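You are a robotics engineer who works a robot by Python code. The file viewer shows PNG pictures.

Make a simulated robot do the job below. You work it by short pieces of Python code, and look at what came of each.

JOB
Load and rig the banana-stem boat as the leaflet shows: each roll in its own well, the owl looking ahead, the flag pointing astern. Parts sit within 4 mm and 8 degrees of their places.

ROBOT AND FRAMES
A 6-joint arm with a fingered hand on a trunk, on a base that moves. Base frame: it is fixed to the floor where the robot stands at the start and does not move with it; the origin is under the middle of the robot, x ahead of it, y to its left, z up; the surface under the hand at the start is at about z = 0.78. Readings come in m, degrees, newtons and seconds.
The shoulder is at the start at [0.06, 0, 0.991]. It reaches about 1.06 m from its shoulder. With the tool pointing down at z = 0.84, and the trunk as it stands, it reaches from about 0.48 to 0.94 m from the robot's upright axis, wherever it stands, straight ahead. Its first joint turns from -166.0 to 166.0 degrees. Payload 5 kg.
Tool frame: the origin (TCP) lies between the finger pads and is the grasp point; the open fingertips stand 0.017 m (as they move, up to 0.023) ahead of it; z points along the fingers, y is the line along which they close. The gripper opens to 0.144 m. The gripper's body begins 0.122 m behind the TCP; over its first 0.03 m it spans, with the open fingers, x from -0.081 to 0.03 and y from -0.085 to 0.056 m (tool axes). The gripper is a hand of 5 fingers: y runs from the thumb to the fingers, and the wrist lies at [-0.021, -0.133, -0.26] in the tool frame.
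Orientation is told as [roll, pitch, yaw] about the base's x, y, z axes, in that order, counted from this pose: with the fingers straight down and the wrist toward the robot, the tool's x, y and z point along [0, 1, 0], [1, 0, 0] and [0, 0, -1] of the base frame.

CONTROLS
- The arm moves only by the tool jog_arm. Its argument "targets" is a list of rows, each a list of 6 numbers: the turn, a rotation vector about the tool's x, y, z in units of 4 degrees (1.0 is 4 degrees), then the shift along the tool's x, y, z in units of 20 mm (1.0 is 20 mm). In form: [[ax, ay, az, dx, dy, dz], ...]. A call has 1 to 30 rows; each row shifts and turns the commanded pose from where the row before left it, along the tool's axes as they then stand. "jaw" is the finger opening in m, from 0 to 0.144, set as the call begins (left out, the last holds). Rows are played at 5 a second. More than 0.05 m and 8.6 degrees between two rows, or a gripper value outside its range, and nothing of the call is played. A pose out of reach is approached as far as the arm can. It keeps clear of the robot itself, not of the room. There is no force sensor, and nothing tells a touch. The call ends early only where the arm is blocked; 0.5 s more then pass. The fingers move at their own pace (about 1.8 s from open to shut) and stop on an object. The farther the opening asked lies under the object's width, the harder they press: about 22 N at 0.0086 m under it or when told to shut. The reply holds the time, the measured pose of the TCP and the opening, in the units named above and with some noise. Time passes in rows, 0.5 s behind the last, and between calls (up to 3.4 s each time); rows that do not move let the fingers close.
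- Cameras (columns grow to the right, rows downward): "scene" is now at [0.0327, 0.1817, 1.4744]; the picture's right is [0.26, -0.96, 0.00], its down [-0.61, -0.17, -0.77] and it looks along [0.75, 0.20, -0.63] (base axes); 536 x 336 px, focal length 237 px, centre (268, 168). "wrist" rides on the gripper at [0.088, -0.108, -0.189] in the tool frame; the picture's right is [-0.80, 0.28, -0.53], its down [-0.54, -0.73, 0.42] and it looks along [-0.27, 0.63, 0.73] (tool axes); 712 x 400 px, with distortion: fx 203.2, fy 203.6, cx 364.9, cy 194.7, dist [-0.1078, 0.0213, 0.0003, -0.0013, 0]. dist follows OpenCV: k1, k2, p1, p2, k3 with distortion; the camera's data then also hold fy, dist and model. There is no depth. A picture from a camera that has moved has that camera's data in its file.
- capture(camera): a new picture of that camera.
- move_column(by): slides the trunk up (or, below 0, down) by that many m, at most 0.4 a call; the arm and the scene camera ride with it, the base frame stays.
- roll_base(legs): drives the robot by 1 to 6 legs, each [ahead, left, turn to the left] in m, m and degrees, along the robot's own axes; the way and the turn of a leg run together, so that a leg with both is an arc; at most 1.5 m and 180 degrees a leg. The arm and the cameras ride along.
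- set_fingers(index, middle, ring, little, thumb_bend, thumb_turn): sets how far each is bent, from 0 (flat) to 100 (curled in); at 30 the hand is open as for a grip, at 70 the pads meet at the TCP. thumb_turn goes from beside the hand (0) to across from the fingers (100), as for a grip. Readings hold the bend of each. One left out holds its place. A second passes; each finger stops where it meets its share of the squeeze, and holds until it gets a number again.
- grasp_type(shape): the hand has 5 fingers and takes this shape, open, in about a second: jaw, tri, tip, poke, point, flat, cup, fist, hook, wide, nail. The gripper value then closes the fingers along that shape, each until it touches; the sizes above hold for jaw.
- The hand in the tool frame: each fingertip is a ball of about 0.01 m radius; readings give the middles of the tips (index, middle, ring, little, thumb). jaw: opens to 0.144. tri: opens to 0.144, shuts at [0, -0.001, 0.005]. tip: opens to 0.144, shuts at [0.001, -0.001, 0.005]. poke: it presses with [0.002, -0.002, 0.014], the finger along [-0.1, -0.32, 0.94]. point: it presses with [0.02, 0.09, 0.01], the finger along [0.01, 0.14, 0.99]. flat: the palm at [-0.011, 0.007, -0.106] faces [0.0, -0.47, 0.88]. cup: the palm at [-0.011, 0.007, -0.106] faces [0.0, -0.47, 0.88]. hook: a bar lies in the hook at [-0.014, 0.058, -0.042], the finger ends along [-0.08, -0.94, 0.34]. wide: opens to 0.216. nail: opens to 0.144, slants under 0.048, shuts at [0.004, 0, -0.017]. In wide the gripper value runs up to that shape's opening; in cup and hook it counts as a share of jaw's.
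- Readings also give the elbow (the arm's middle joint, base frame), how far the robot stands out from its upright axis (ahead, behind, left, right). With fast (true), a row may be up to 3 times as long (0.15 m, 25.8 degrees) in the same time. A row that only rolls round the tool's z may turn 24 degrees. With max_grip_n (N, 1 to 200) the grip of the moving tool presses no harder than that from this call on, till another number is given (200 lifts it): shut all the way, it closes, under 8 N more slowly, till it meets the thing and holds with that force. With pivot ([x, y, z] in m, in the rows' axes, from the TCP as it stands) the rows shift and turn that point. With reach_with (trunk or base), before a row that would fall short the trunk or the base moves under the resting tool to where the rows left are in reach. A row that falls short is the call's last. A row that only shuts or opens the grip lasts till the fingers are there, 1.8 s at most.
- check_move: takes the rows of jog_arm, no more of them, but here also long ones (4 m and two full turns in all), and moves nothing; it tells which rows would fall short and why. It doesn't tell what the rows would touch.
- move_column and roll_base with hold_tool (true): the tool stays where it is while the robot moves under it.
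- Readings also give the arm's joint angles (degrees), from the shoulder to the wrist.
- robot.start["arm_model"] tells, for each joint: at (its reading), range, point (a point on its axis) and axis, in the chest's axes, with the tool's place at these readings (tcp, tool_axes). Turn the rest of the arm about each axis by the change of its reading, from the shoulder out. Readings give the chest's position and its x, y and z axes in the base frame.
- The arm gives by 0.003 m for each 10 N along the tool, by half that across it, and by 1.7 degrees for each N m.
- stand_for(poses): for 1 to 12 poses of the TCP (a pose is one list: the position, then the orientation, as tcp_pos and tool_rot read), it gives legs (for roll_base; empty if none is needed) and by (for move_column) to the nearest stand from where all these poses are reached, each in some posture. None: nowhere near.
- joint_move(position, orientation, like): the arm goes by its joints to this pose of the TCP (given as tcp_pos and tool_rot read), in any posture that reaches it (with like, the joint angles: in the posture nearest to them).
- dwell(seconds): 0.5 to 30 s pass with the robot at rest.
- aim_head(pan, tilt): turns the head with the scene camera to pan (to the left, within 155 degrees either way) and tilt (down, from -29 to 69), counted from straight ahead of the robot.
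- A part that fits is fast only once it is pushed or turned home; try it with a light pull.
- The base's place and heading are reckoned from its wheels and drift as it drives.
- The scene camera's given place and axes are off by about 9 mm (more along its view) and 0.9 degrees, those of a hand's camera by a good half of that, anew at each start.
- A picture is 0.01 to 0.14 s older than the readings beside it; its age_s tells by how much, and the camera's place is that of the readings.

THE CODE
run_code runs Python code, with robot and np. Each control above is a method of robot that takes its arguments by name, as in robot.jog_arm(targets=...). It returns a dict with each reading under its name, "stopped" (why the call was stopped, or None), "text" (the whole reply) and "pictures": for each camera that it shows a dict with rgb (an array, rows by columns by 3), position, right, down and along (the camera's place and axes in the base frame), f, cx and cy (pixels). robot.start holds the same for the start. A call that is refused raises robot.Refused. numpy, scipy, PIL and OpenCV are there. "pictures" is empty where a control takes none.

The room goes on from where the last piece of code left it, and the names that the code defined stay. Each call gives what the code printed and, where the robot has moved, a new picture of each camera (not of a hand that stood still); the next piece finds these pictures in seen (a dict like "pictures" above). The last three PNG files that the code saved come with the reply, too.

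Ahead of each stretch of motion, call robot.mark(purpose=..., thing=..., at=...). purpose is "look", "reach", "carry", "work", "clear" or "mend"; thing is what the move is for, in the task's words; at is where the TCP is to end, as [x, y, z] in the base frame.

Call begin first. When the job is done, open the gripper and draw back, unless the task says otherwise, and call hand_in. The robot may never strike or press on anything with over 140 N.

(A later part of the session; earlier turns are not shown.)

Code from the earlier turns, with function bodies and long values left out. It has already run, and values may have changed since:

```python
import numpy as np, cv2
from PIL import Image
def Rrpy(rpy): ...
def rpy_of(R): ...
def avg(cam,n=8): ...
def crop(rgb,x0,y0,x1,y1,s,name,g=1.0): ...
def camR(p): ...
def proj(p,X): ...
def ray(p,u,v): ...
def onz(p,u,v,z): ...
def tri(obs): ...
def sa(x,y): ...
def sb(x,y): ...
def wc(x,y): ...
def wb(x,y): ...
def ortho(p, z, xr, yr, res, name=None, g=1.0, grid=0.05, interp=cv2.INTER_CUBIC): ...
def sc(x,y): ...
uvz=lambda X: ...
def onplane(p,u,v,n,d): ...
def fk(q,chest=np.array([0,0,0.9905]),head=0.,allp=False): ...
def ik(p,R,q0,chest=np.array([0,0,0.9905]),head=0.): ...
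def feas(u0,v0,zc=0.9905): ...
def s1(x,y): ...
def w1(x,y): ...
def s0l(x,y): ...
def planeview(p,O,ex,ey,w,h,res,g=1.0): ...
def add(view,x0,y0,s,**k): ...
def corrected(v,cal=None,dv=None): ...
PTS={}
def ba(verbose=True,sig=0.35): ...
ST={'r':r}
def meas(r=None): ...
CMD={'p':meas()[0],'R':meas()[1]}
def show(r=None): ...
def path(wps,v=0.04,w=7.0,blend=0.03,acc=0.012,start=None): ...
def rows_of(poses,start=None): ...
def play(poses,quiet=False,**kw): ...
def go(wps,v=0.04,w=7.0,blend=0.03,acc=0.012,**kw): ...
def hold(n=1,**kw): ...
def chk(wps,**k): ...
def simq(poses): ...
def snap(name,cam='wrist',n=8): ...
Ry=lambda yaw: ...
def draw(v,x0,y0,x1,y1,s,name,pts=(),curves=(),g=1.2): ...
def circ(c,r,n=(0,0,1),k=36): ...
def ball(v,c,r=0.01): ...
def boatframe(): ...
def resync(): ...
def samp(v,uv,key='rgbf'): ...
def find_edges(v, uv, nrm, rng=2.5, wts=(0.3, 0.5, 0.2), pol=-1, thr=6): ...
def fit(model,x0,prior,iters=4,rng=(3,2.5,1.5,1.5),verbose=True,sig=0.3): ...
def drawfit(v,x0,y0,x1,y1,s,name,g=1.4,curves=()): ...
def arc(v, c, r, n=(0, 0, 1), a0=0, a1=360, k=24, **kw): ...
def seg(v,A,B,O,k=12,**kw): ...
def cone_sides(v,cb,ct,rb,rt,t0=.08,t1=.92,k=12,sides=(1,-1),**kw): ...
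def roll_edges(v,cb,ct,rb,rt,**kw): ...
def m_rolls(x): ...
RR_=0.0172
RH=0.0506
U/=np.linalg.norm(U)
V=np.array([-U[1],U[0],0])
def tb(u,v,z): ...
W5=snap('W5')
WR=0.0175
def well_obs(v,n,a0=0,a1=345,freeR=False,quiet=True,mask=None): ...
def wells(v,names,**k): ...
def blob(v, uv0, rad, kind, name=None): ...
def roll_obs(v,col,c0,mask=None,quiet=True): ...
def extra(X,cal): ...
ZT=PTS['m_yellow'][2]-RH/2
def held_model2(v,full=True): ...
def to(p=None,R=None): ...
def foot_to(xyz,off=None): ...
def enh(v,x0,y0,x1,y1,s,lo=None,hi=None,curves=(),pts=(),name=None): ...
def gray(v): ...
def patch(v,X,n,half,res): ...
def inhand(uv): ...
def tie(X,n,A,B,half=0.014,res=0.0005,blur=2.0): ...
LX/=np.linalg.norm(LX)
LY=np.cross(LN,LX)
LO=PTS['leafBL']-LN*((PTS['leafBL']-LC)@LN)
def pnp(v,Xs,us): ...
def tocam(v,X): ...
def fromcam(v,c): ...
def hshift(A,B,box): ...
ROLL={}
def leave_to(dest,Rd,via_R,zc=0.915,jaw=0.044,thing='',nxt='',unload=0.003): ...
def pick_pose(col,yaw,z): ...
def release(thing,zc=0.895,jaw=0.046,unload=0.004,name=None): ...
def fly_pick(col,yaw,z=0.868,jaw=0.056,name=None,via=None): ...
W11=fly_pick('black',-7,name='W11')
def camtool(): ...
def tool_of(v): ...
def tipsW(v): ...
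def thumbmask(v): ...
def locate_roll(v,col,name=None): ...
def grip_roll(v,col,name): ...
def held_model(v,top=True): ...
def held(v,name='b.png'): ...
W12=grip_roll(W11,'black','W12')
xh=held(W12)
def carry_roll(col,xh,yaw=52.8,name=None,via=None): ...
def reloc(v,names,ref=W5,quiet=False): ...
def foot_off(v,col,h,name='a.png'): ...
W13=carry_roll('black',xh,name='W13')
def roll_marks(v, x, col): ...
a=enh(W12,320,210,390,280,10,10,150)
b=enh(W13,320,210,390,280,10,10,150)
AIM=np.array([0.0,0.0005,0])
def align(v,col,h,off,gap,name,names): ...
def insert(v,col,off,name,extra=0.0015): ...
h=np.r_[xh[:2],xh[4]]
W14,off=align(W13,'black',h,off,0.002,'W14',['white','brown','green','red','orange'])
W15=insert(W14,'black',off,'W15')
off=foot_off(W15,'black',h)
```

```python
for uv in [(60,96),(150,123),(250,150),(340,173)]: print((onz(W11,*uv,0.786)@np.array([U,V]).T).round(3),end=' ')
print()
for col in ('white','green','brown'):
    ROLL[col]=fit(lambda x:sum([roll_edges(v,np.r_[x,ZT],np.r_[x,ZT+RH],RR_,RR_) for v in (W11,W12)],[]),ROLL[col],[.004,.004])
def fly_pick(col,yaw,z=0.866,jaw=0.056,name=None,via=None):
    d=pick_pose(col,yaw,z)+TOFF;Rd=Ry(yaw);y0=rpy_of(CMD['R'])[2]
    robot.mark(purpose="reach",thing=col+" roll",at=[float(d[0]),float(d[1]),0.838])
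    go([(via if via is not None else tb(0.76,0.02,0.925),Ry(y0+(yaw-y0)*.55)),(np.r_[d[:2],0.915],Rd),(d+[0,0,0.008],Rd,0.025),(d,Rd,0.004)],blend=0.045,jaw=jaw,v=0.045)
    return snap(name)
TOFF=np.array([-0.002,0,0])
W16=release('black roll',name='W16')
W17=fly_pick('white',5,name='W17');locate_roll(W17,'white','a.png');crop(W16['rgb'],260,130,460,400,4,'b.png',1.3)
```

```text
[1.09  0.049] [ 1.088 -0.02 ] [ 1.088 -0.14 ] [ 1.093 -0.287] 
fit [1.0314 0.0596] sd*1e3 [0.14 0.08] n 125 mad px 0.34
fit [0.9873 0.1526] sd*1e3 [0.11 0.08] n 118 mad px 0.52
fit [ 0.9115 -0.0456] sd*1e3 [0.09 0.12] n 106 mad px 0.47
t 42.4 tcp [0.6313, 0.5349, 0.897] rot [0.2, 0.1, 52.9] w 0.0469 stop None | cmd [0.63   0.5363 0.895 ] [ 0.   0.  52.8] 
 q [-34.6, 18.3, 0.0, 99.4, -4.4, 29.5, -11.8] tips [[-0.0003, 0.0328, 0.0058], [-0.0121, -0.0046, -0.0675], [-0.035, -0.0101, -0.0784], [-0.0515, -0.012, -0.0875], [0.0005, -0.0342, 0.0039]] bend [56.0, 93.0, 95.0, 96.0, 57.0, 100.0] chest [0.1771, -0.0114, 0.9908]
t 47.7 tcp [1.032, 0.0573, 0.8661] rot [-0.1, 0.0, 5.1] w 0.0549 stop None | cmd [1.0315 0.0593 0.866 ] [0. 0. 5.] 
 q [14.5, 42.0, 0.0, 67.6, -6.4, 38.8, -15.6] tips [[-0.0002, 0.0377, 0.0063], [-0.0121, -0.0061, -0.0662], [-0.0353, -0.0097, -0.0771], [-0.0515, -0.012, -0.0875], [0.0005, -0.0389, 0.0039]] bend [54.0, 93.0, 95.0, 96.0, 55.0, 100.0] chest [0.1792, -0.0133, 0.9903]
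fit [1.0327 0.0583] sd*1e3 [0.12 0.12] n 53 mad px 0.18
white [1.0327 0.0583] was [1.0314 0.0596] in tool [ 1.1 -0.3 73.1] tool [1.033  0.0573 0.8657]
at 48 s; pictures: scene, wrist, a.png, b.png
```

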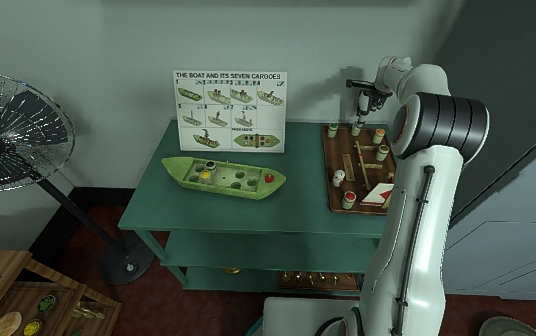

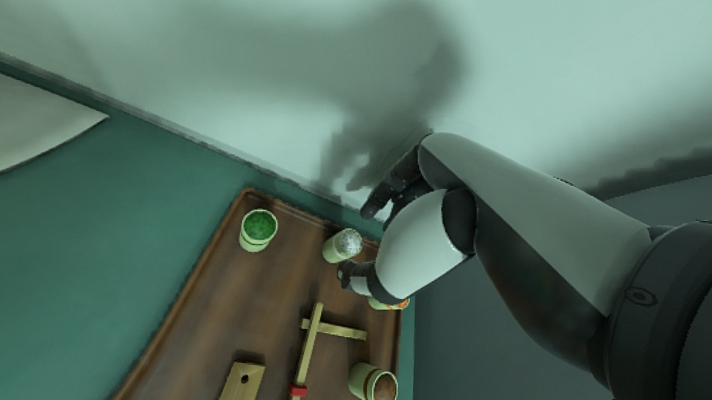

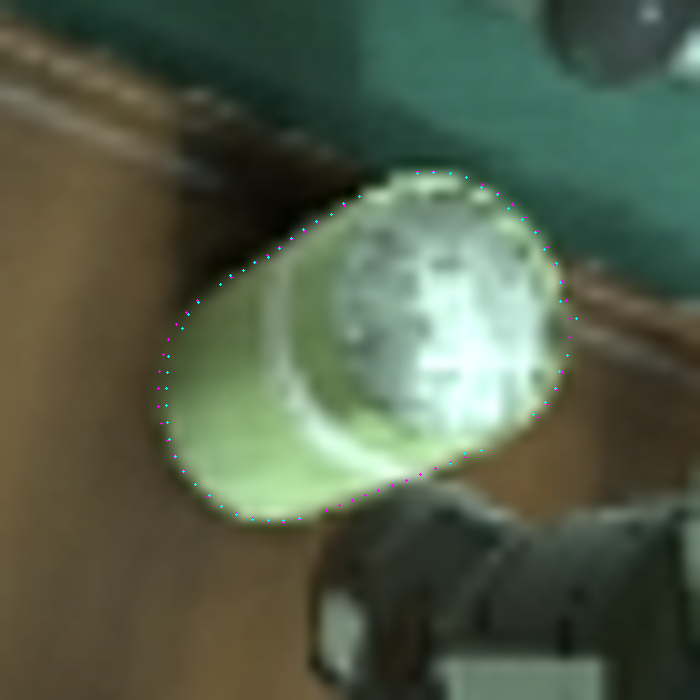

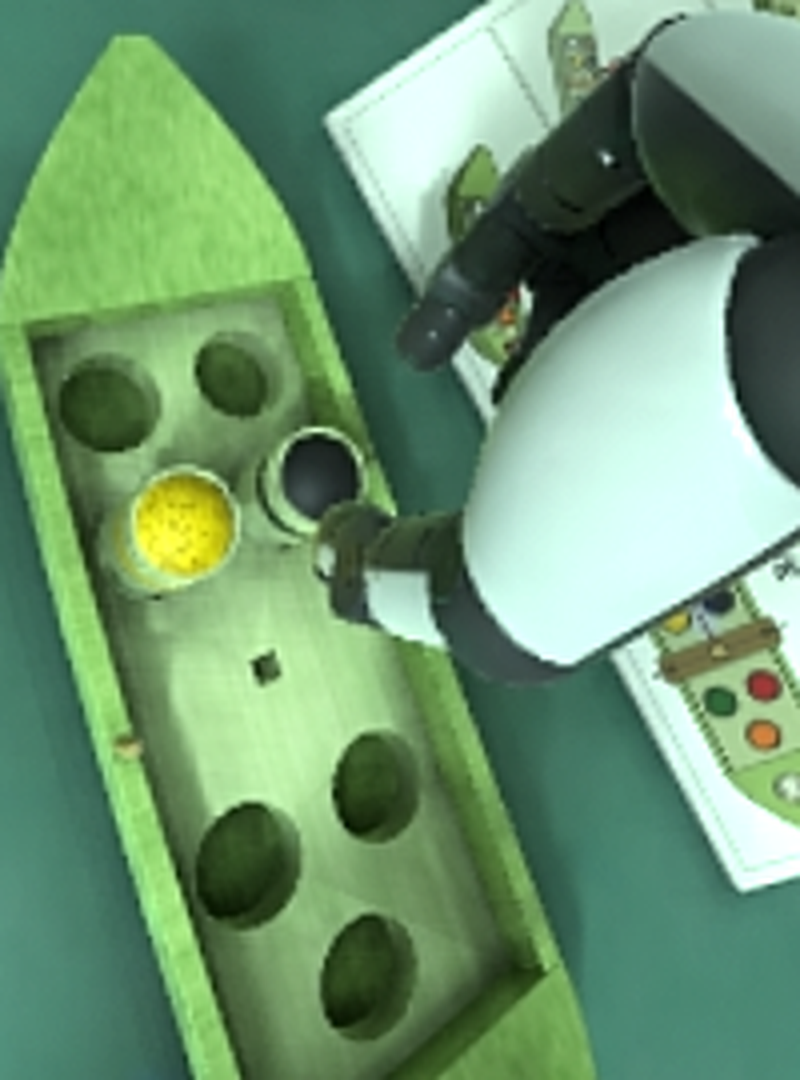

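```python
BOFF=np.array([-0.0005,0.0020,-0.0003])
def carry_roll(col,xh,yaw=52.8,name=None,via=None,gap=0.004):
    w=PTS['w_'+col];Rp=Ry(yaw);h=np.r_[xh[:2],xh[4]];t=w+[0,0,gap]-Rp@h+BOFF+Rp@AIM;y0=rpy_of(CMD['R'])[2]
    robot.mark(purpose="carry",thing=col+" roll",at=[float(t[0]),float(t[1]),0.838])
    go([(np.r_[CMD['p'][:2],0.935],CMD['R'],0.03),(via if via is not None else tb(0.76,0.02,0.94),Ry(y0+(yaw-y0)*.45)),(np.r_[t[:2],0.935],Rp),(t+[0,0,0.009],Rp,0.025),(t,Rp,0.003)],blend=0.035,v=0.045)
    return snap(name,n=12)
W18=grip_roll(W17,'white','W18');xh=held(W18);h=np.r_[xh[:2],xh[4]]
assert 0.022<ST['r']['grip_width']<0.036 and abs(xh[0])<0.006
W19=carry_roll('white',xh,name='W19')
draw(W19,260,130,460,400,4,'a.png',curves=[circ(PTS[n],WR) for n in PTS if n[:2]=='w_'],g=1.3);
```

```text
fit [1.0327 0.0583] sd*1e3 [0.12 0.12] n 53 mad px 0.18
white [1.0327 0.0583] was [1.0314 0.0596] in tool [ 1.1 -0.3 73.1] tool [1.033  0.0573 0.8657]
delta [ 0.0018  0.0007 -0.0274]
t 48.8 tcp [1.0357, 0.0585, 0.838] rot [-0.1, 0.0, 5.1] w 0.0549 stop None | cmd [1.0333 0.06   0.8386] [0. 0. 5.] 
 q [14.4, 44.0, 0.0, 68.1, -5.5, 35.7, -14.9] tips [[-0.0002, 0.0377, 0.0063], [-0.0121, -0.0061, -0.0662], [-0.0353, -0.0097, -0.0771], [-0.0515, -0.012, -0.0875], [0.0005, -0.0389, 0.0039]] bend [54.0, 93.0, 95.0, 96.0, 55.0, 100.0] chest [0.1792, -0.0133, 0.9904]
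t 50.7 tcp [1.0355, 0.0581, 0.838] rot [-0.1, -0.1, 5.1] w 0.0298 stop None | cmd [1.0333 0.06   0.8386] [0. 0. 5.] 
 q [14.4, 44.0, 0.0, 68.2, -5.5, 35.7, -14.9] tips [[0.0013, 0.0219, 0.0062], [-0.0113, -0.0058, -0.0758], [-0.0347, -0.0092, -0.0876], [-0.051, -0.0099, -0.0952], [-0.0003, -0.027, 0.0037]] bend [63.0, 97.0, 99.0, 100.0, 61.0, 100.0] chest [0.1792, -0.0133, 0.9903]
fit [ 0.0003 -0.0048  0.001  -0.0052  0.0453] sd*1e3 [0.19 0.19 0.22 0.27 0.1 ] n 44 mad px 0.15
t 57.3 tcp [0.5784, 0.5787, 0.854] rot [-0.1, 0.2, 52.8] w 0.03 stop None | cmd [0.5787 0.5812 0.8546] [ 0.   0.  52.8] 
 q [-42.0, 21.9, 0.0, 100.6, -15.4, 24.3, 7.0] tips [[0.0013, 0.0219, 0.0062], [-0.0124, -0.0026, -0.0831], [-0.0345, -0.0072, -0.0933], [-0.0514, -0.0077, -0.0994], [-0.0003, -0.027, 0.0037]] bend [63.0, 100.0, 100.0, 100.0, 61.0, 100.0] chest [0.1772, -0.0118, 0.9912]
at 57 s; pictures: scene, wrist, b.png, a.png
```

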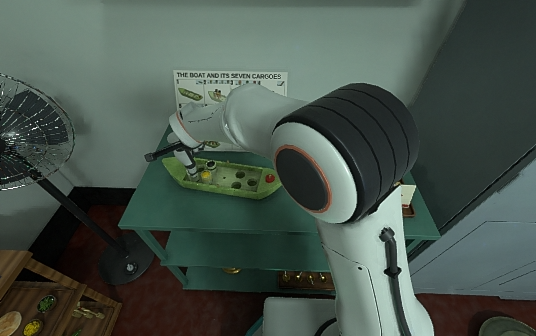

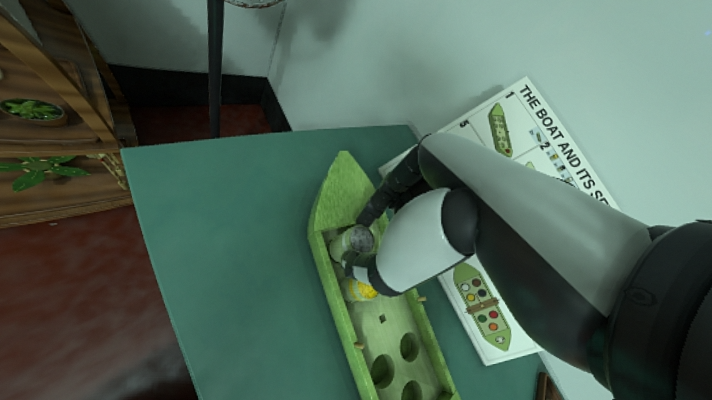

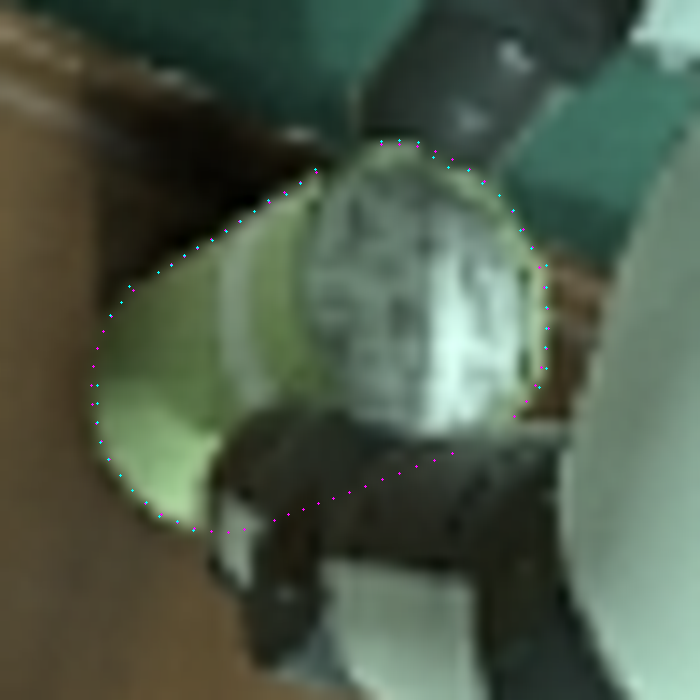

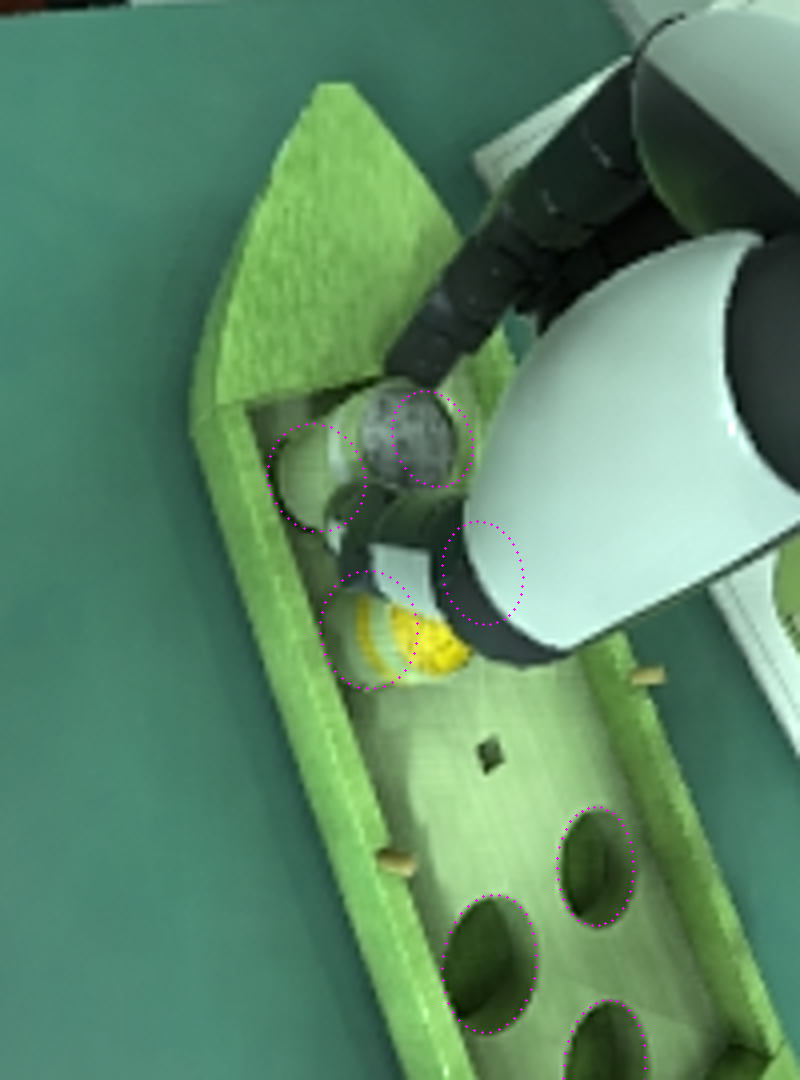

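```python
reloc(W19,['green','red','orange'])
a=enh(W18,320,210,390,280,10,10,150);b=enh(W19,320,210,390,280,10,10,150)
Image.fromarray(np.hstack([a,b])).save('b.png')
off=foot_off(W19,'white',h)
```

```text
W19 ties 20 rot [0.29 0.02 0.07] shift [ 0.  -0.9  0. ] well res [[0.02, 0.02], [-0.21, -0.07], [0.01, 0.09]]
foot-well base [ 0.8 -1.   3.8] tool [-1.2 -0.3 -3.8] tcp read - cam [-1.3  0.9 -0.7]
at 57 s; pictures: b.png, a.png
```

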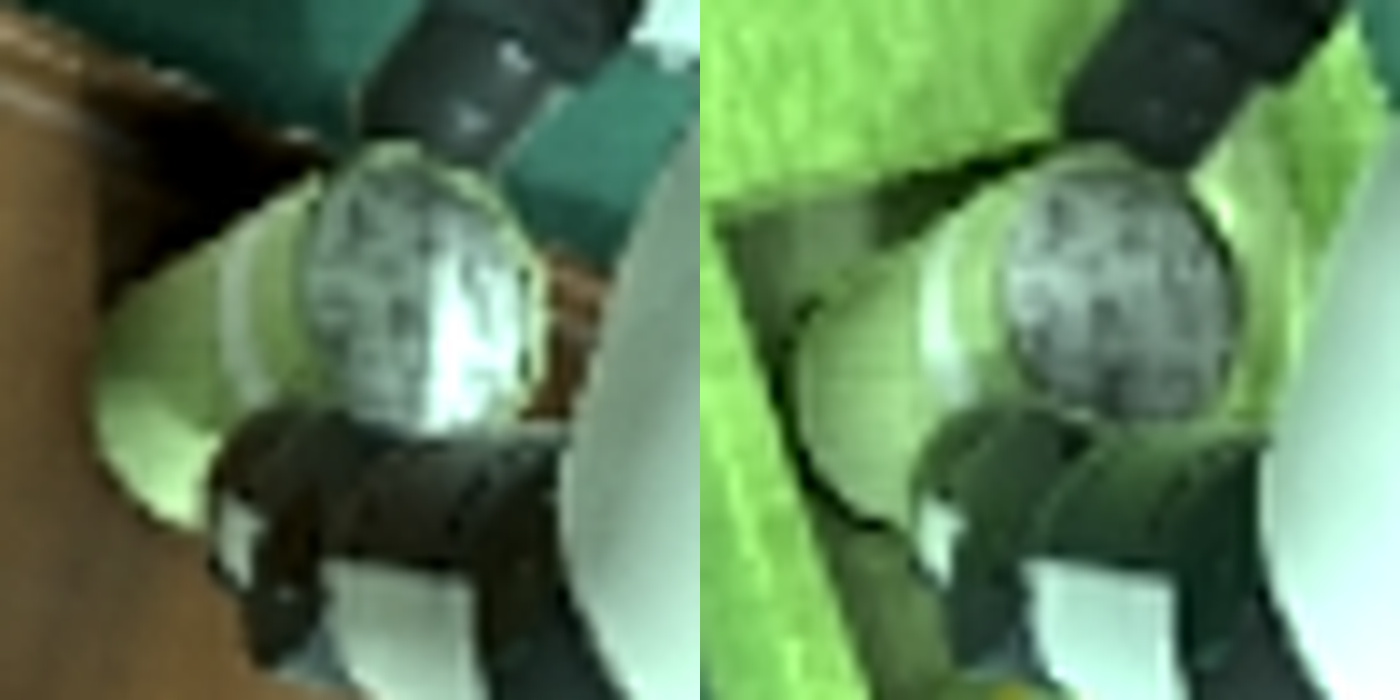

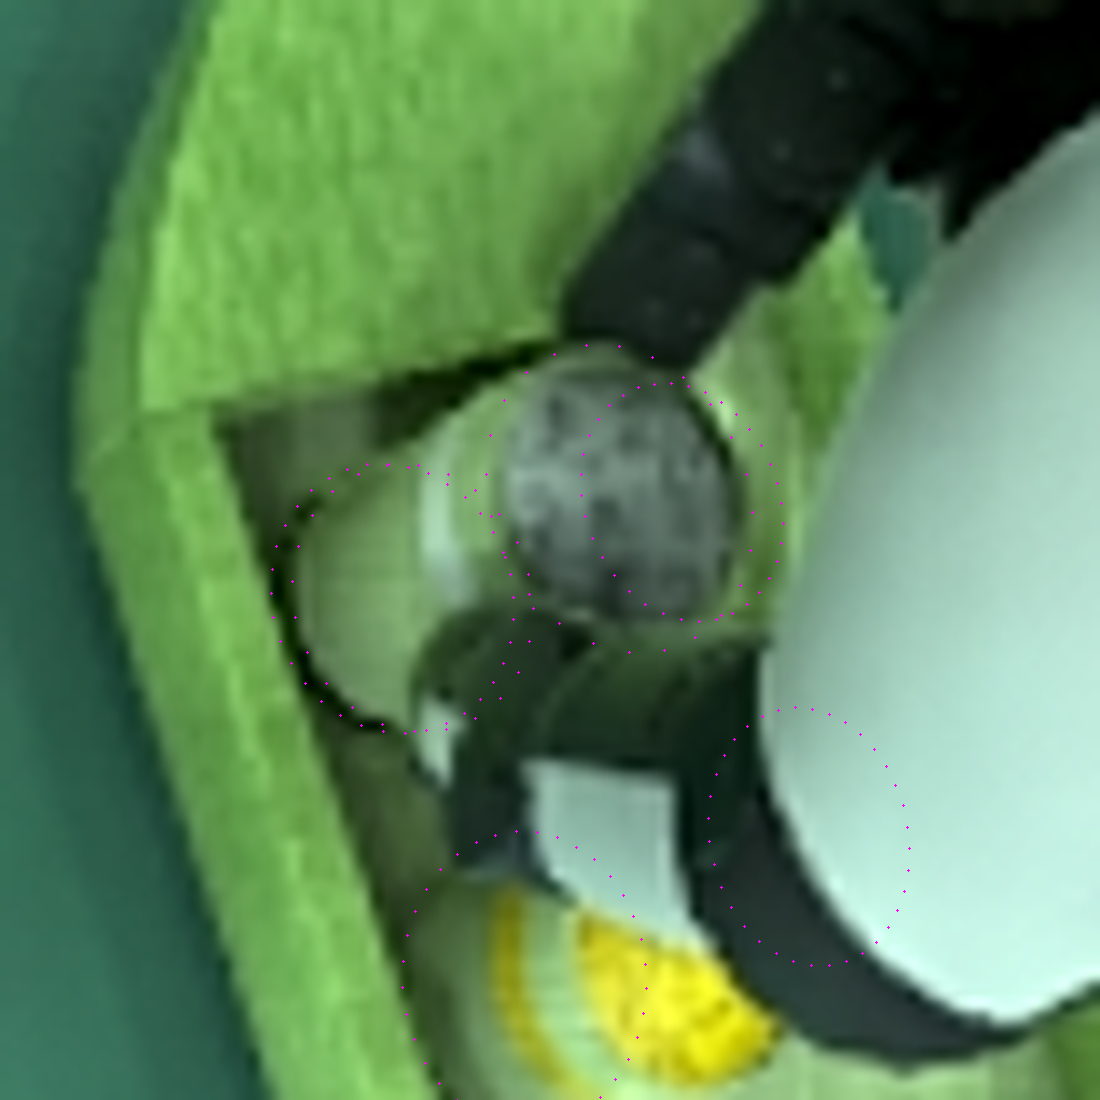

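```python
W20=insert(W19,'white',off,'W20',extra=0.001);reloc(W20,['green','red']);off=foot_off(W20,'white',h,'c.png')
assert off[2]<-0.012 and W20['tcp'][2]<0.8402
W21=release('white roll',name='W21')
W22=fly_pick('brown',0,name='W22');locate_roll(W22,'brown','a.png');crop(W21['rgb'],260,130,460,400,4,'b.png',1.3)
```

```text
t 58.9 tcp [0.5798, 0.581, 0.8388] rot [-0.1, 0.3, 52.8] w 0.0299 stop None | cmd [0.5782 0.5825 0.8361] [ 0.   0.  52.8] 
 q [-42.1, 23.6, 0.0, 100.9, -15.9, 22.1, 8.7] tips [[0.001, 0.022, 0.005], [-0.0124, -0.0026, -0.0831], [-0.0345, -0.0072, -0.0933], [-0.0514, -0.0077, -0.0994], [-0.0003, -0.027, 0.0037]] bend [63.0, 100.0, 100.0, 100.0, 61.0, 100.0] chest [0.1772, -0.0119, 0.9913]
W20 ties 23 rot [ 0.3  -0.2   0.03] shift [-1.6 -1.7 -0.6] well res [[-0.04, 0.17], [-0.02, -0.11]]
foot-well base [  1.1   1.  -13.8] tool [-0.2  1.5 13.8] tcp read - cam [-0.1  1.2  1.7]
t 60.9 tcp [0.5792, 0.5812, 0.8958] rot [-0.1, 0.2, 52.8] w 0.0478 stop None | cmd [0.5782 0.5825 0.895 ] [ 0.   0.  52.8] 
 q [-42.0, 19.4, 0.0, 97.9, -15.3, 30.3, 3.5] tips [[0.0005, 0.033, 0.0044], [-0.0119, -0.0062, -0.0675], [-0.035, -0.0096, -0.0791], [-0.0521, -0.0109, -0.0882], [-0.0007, -0.0337, 0.0039]] bend [57.0, 93.0, 95.0, 96.0, 57.0, 100.0] chest [0.1772, -0.0118, 0.9912]
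t 66.3 tcp [0.9127, -0.0473, 0.8669] rot [0.1, 0.3, 0.3] w 0.0558 stop None | cmd [ 0.9115 -0.0461  0.866 ] [0. 0. 0.] 
 q [23.9, 23.4, 0.0, 96.7, 4.6, 27.7, -23.9] tips [[0.0006, 0.0388, 0.0051], [-0.0123, -0.0061, -0.0671], [-0.035, -0.0096, -0.0791], [-0.0521, -0.0109, -0.0882], [-0.0006, -0.039, 0.0047]] bend [54.0, 93.0, 95.0, 96.0, 55.0, 100.0] chest [0.1768, -0.013, 0.991]
fit [ 0.9108 -0.0483] sd*1e3 [0.15 0.13] n 53 mad px 0.29
brown [ 0.9108 -0.0483] was [ 0.9115 -0.0456] in tool [-0.4 -2.3 73.3] tool [ 0.9134 -0.0479  0.8658]
at 66 s; pictures: scene, wrist, c.png, a.png, b.png
```

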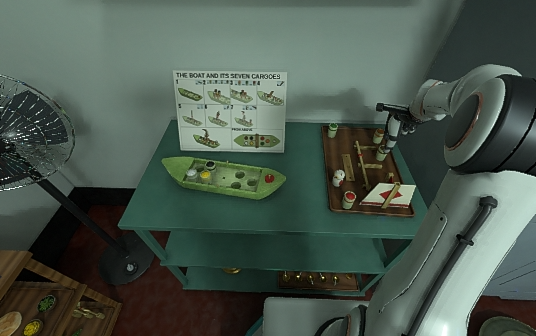

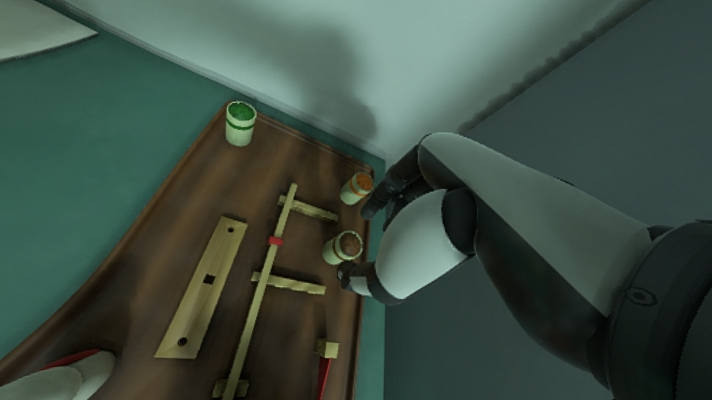

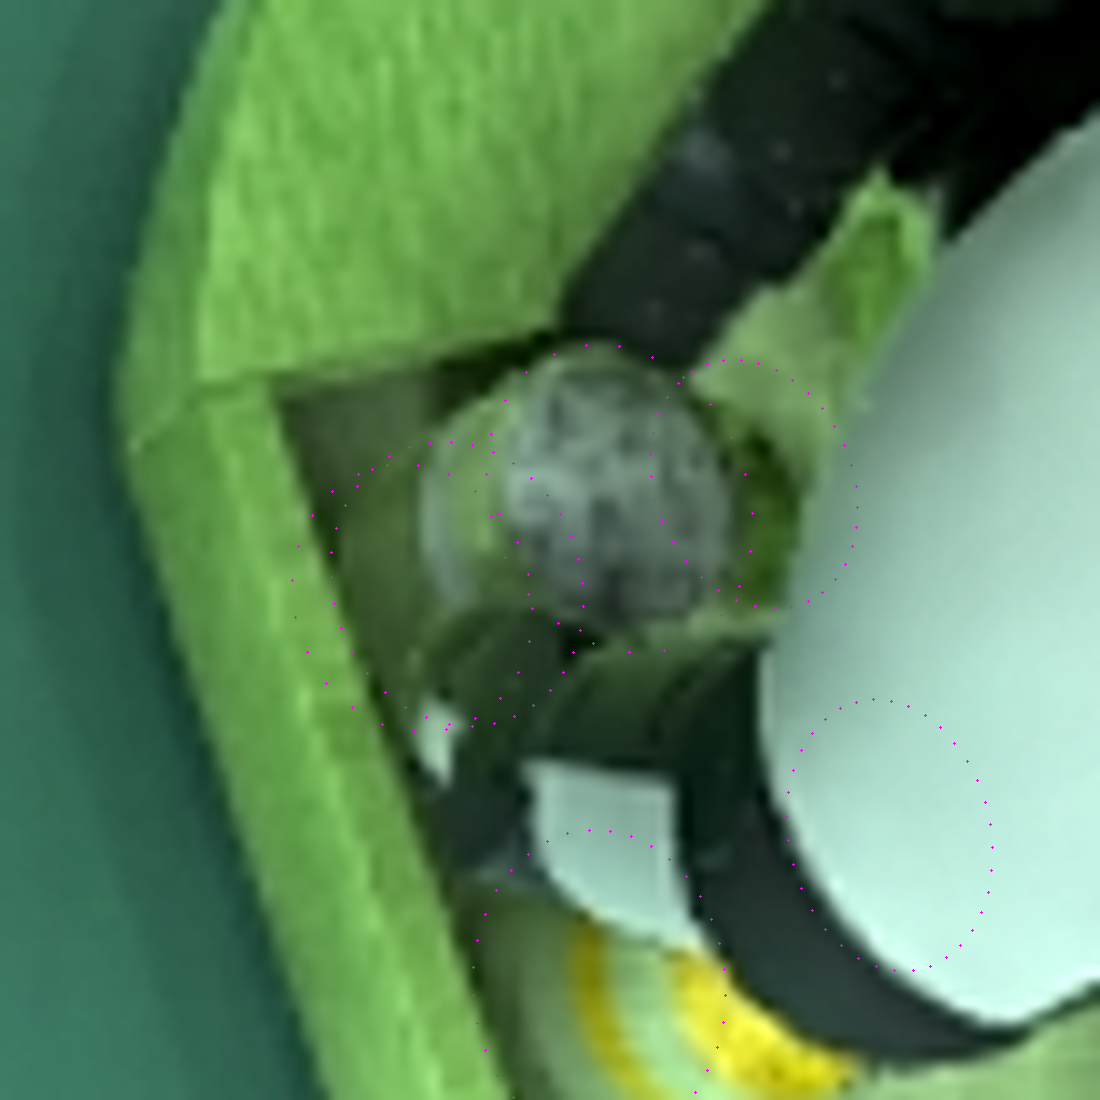

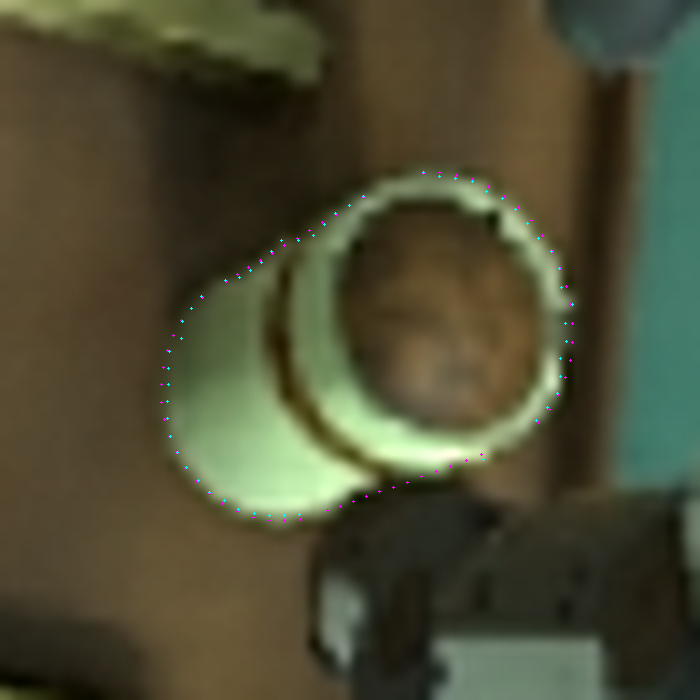

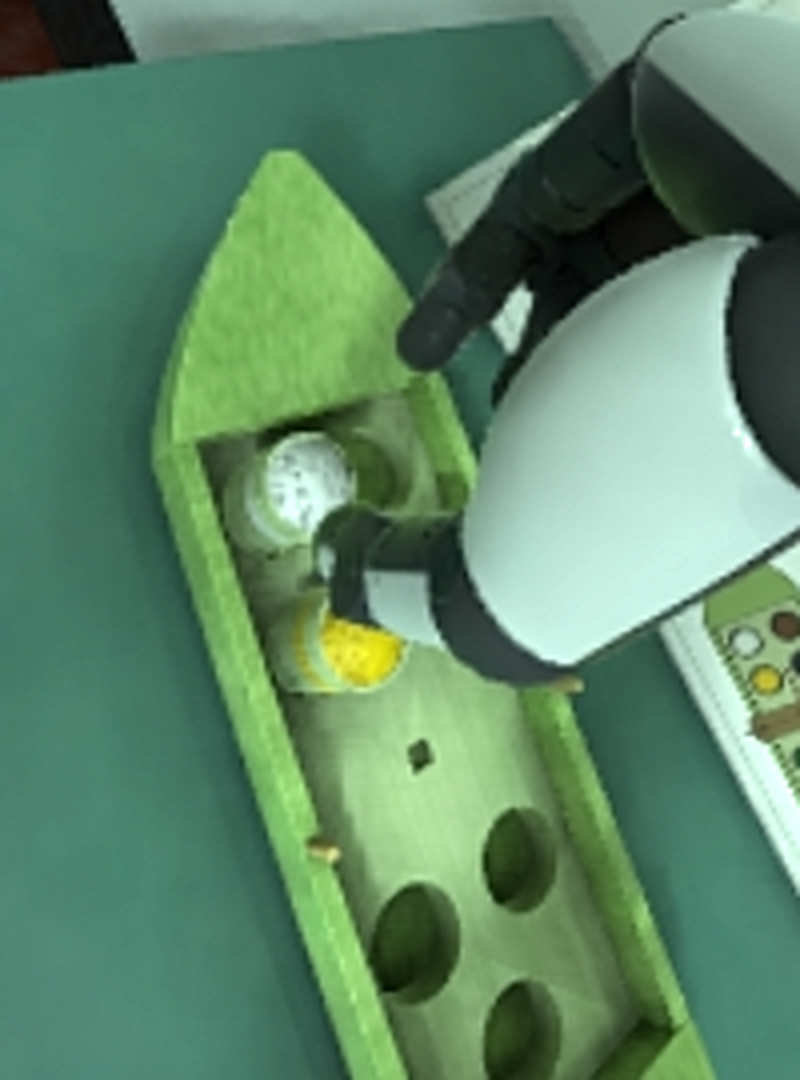

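```python
W23=grip_roll(W22,'brown','W23');xh=held(W23);h=np.r_[xh[:2],xh[4]]
assert 0.022<ST['r']['grip_width']<0.036 and abs(xh[0])<0.006
t=PTS['w_brown']+[0,0,0.05];Rp=Ry(-37.2)
wp=[(np.r_[CMD['p'][:2],0.935],CMD['R'],0.03),(tb(0.76,0.02,0.94),Ry(-17)),(np.r_[t[:2],0.935],Rp),(t-[0,0,0.02],Rp)]
print(simq(path(wp)).round(1)[::2]);chk(wp)
```

```text
fit [ 0.9108 -0.0483] sd*1e3 [0.15 0.13] n 53 mad px 0.29
brown [ 0.9108 -0.0483] was [ 0.9115 -0.0456] in tool [-0.4 -2.3 73.3] tool [ 0.9134 -0.0479  0.8658]
delta [-0.0006 -0.0009 -0.0279]
t 67.6 tcp [0.9128, -0.0475, 0.838] rot [0.1, 0.3, 0.3] w 0.0558 stop None | cmd [ 0.9109 -0.047   0.8381] [0. 0. 0.] 
 q [24.0, 25.2, 0.0, 98.3, 7.7, 23.8, -25.1] tips [[0.0006, 0.0388, 0.0051], [-0.0123, -0.0061, -0.0671], [-0.035, -0.0096, -0.0791], [-0.0521, -0.0109, -0.0882], [-0.0006, -0.039, 0.0047]] bend [54.0, 93.0, 95.0, 96.0, 55.0, 100.0] chest [0.1769, -0.013, 0.9911]
t 69.3 tcp [0.9129, -0.0478, 0.8378] rot [0.1, 0.3, 0.3] w 0.0306 stop None | cmd [ 0.9109 -0.047   0.8381] [0. 0. 0.] 
 q [24.0, 25.2, 0.0, 98.3, 7.7, 23.7, -25.1] tips [[0.0008, 0.0239, 0.0063], [-0.0113, -0.0056, -0.0713], [-0.0345, -0.0102, -0.081], [-0.0513, -0.0112, -0.0907], [0.0008, -0.0261, 0.0043]] bend [61.0, 95.0, 96.0, 98.0, 61.0, 100.0] chest [0.1769, -0.013, 0.991]
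fit [-0.     -0.0026  0.0015 -0.0046  0.045 ] sd*1e3 [0.18 0.2  0.2  0.2  0.1 ] n 44 mad px 0.14
[[ 23.8  24.6  98.4   6.7  24.  -24.    0. ]
 [ 23.8  21.3  95.7   2.2  30.8 -22.9   0. ]
 [ 21.7  16.8  96.1  -4.   35.1 -16.7   0. ]
 [ 13.3   9.6 105.2 -18.6  33.4   6.7   0. ]
 [  3.4   4.4 111.3 -34.7  36.9  30.1   0. ]
 [ -7.6   1.7 114.4 -47.2  44.8  48.5   0. ]
 [-19.    2.  113.9 -55.1  55.1  61.4   0. ]
 [-29.1   8.  107.  -59.6  66.4  69.7   0. ]
 [-37.1  16.2  96.5 -62.4  77.7  74.1   0. ]
 [-43.6  26.2  82.5 -65.   89.8  75.3   0. ]
 [-48.6  38.7  63.4 -69.2 104.3  72.4   0. ]
 [-50.8  47.5  54.5 -70.2 107.9  74.    0. ]
 [-50.8  49.4  58.4 -67.3 101.3  80.5   0. ]]
26 every row is in reach
fingertips at the last pose, as now bent (base frame): [[0.645, 0.566, 0.83], [0.614, 0.574, 0.907], [0.597, 0.558, 0.917], [0.586, 0.545, 0.927], [0.605, 0.595, 0.832]]
at 69 s; pictures: scene, wrist, a.png, b.png
```

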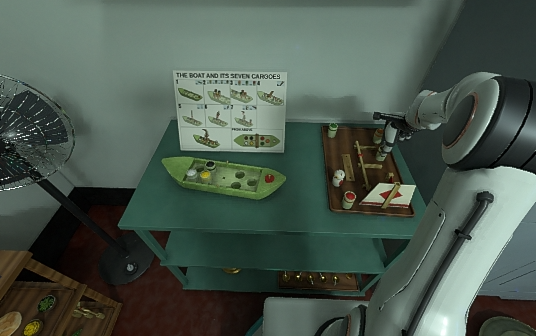

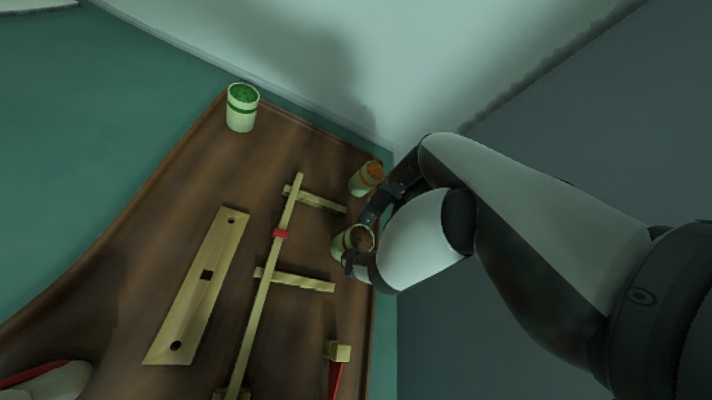

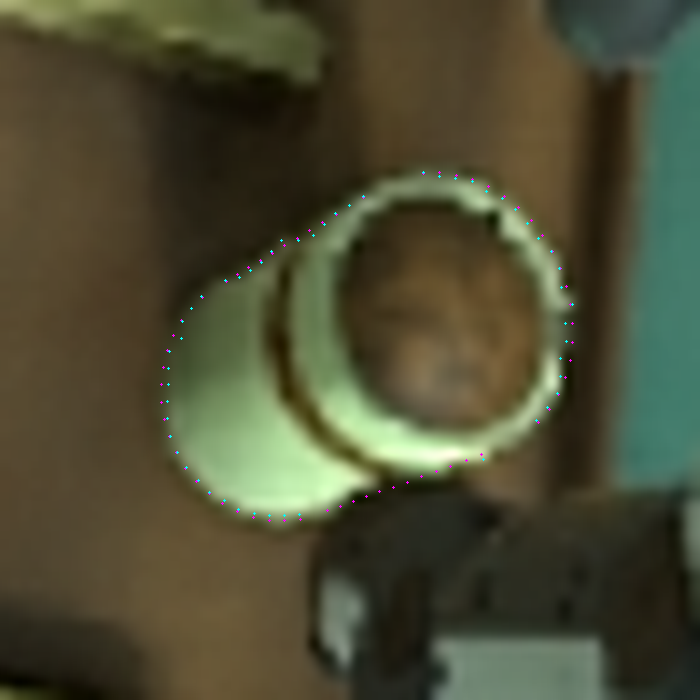

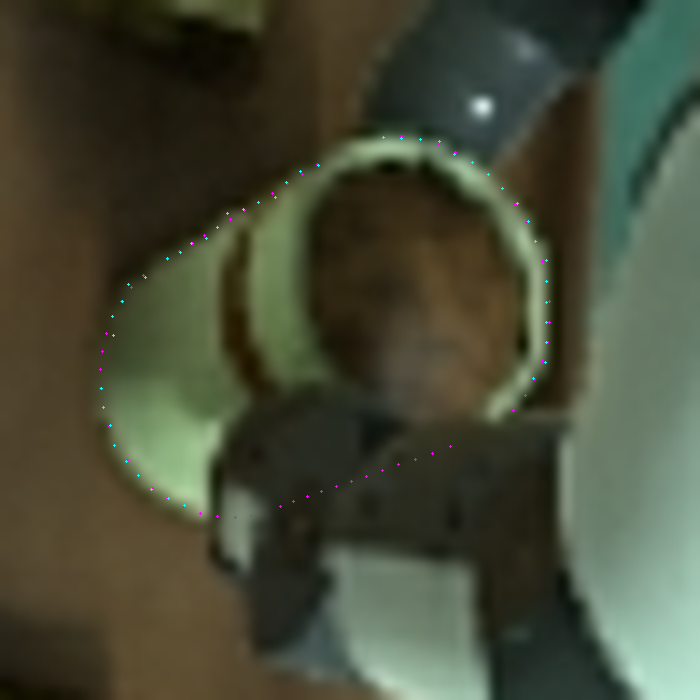

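```python
W24=carry_roll('brown',xh,yaw=-37.2,name='W24',gap=0.007)
draw(W24,240,150,460,400,4.5,'a.png',curves=[circ(PTS[n],WR) for n in PTS if n[:2]=='w_'],g=1.3);
crop(W24['rgb'],0,0,712,400,2,'b.png')
Image.fromarray(planeview(W24,LO,LX,LY,0.42,0.31,0.0003,1.15)).save('c.png')
```

```text
t 75.8 tcp [0.6269, 0.5786, 0.8589] rot [0.0, -0.1, -37.3] w 0.0287 stop None | cmd [0.6268 0.5812 0.8574] [  0.    0.  -37.2] 
 q [-50.5, 48.0, 0.0, 58.4, -67.9, 102.7, 78.9] tips [[0.0003, 0.0244, 0.0067], [-0.0118, -0.004, -0.0832], [-0.0352, -0.0064, -0.0928], [-0.0516, -0.007, -0.0998], [0.0008, -0.0261, 0.0043]] bend [62.0, 100.0, 100.0, 100.0, 62.0, 100.0] chest [0.1768, -0.0115, 0.9905]
at 76 s; pictures: scene, wrist, a.png, b.png, c.png
```

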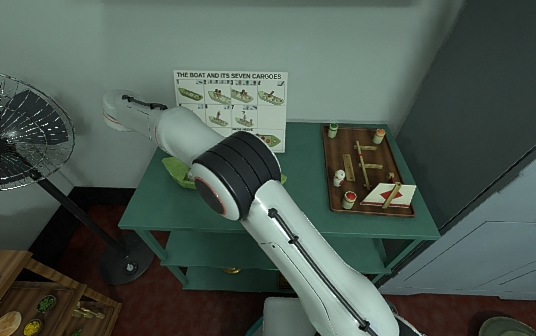

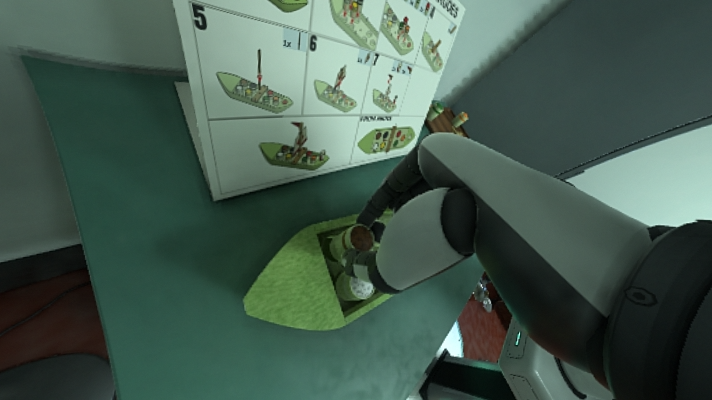

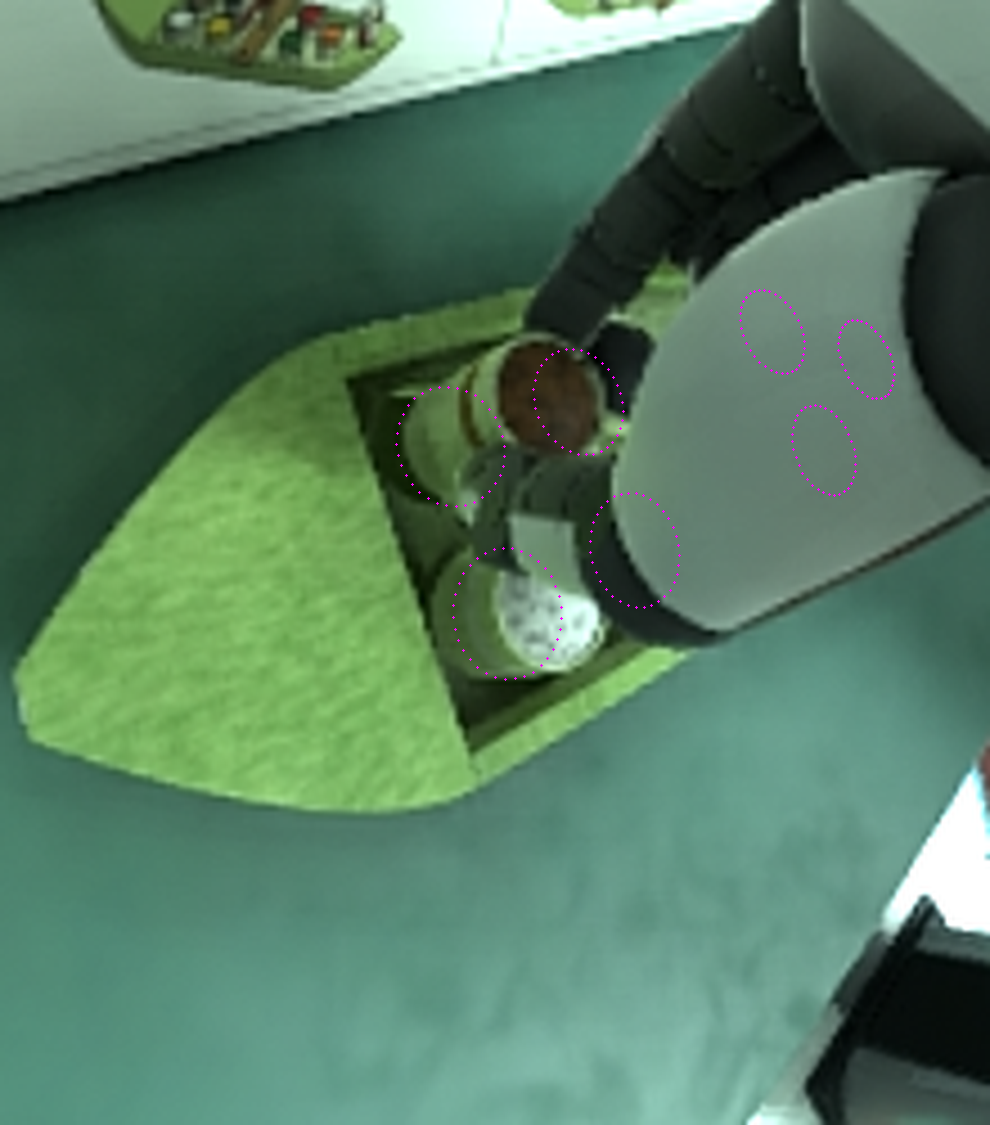

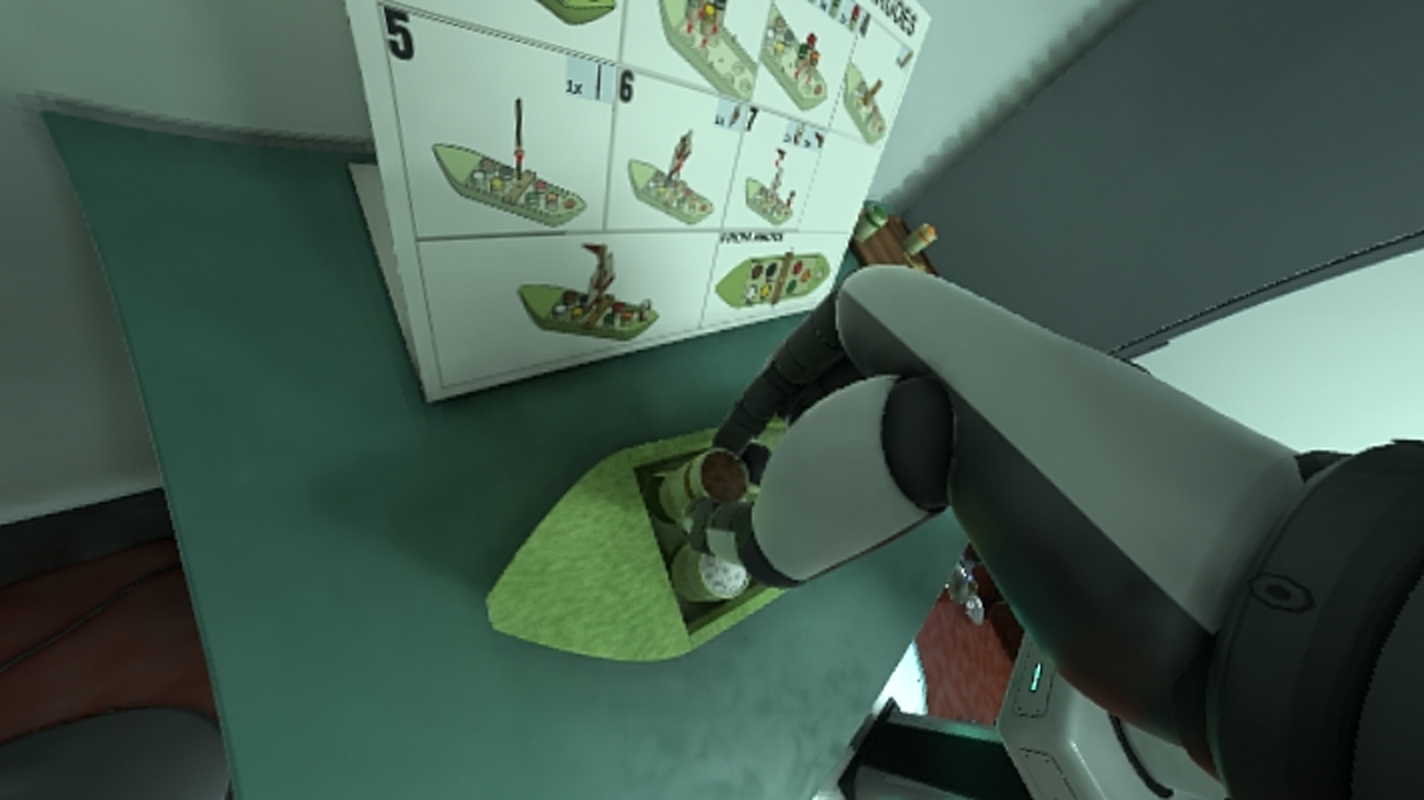

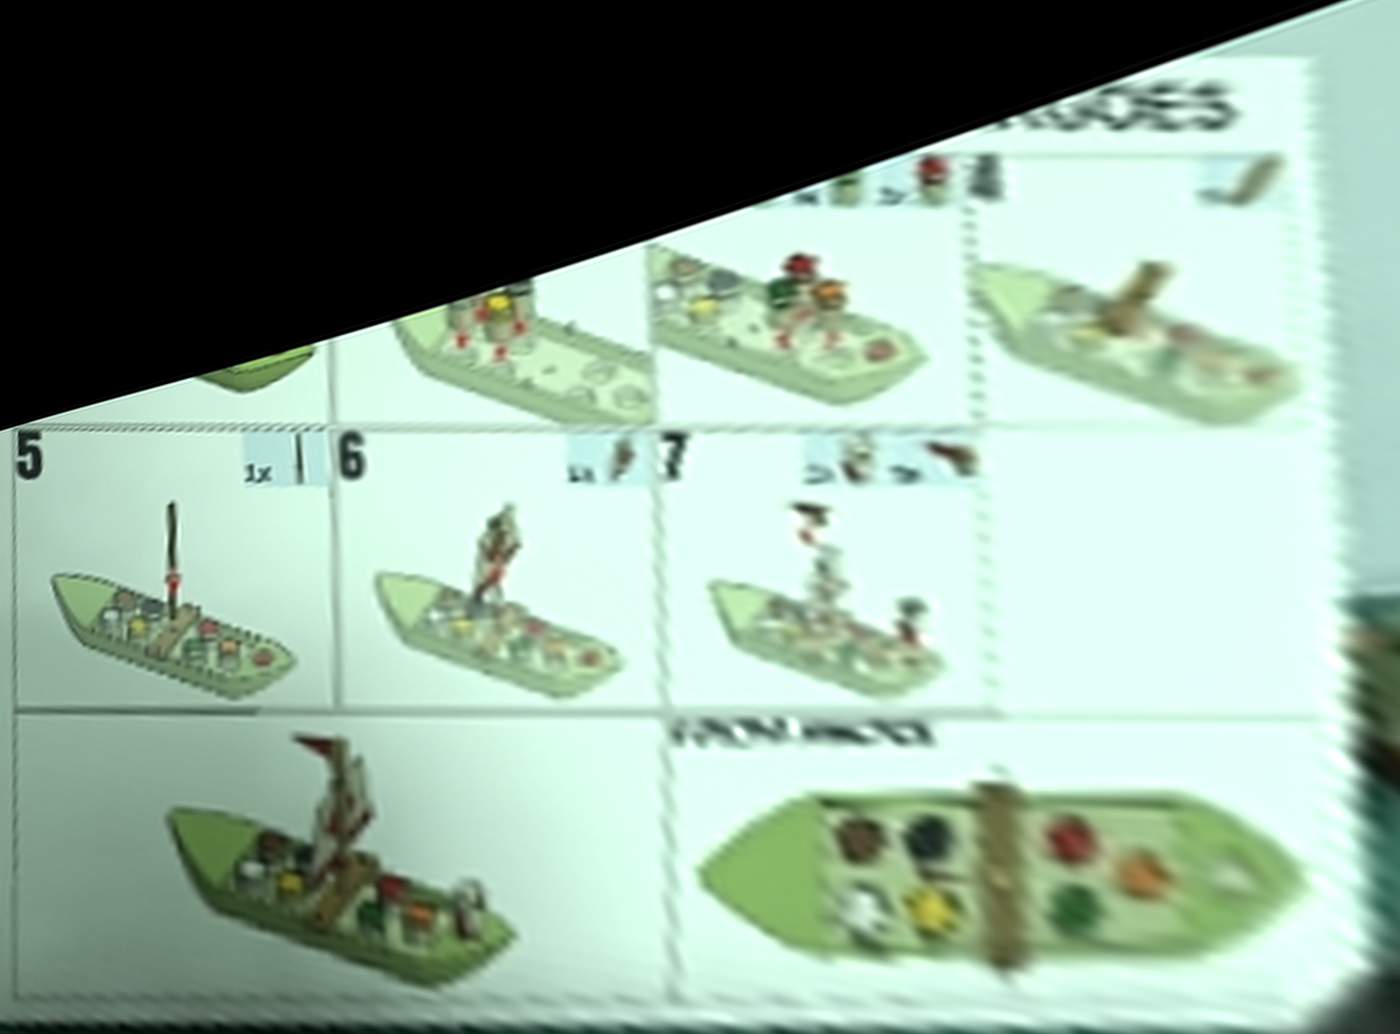

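```python
a=enh(W24,235,205,375,335,7,5,150);Image.fromarray(a).save('a.png')
a=enh(W13,255,110,365,220,7,5,190);b=enh(W19,295,140,405,250,7,5,190);Image.fromarray(np.hstack([a,b])).save('b.png')
a=enh(W5,290,118,400,228,7,5,190);b=enh(W16,255,125,365,235,7,5,190);Image.fromarray(np.hstack([a,b])).save('c.png')
```

```text
at 76 s; pictures: a.png, b.png, c.png
```

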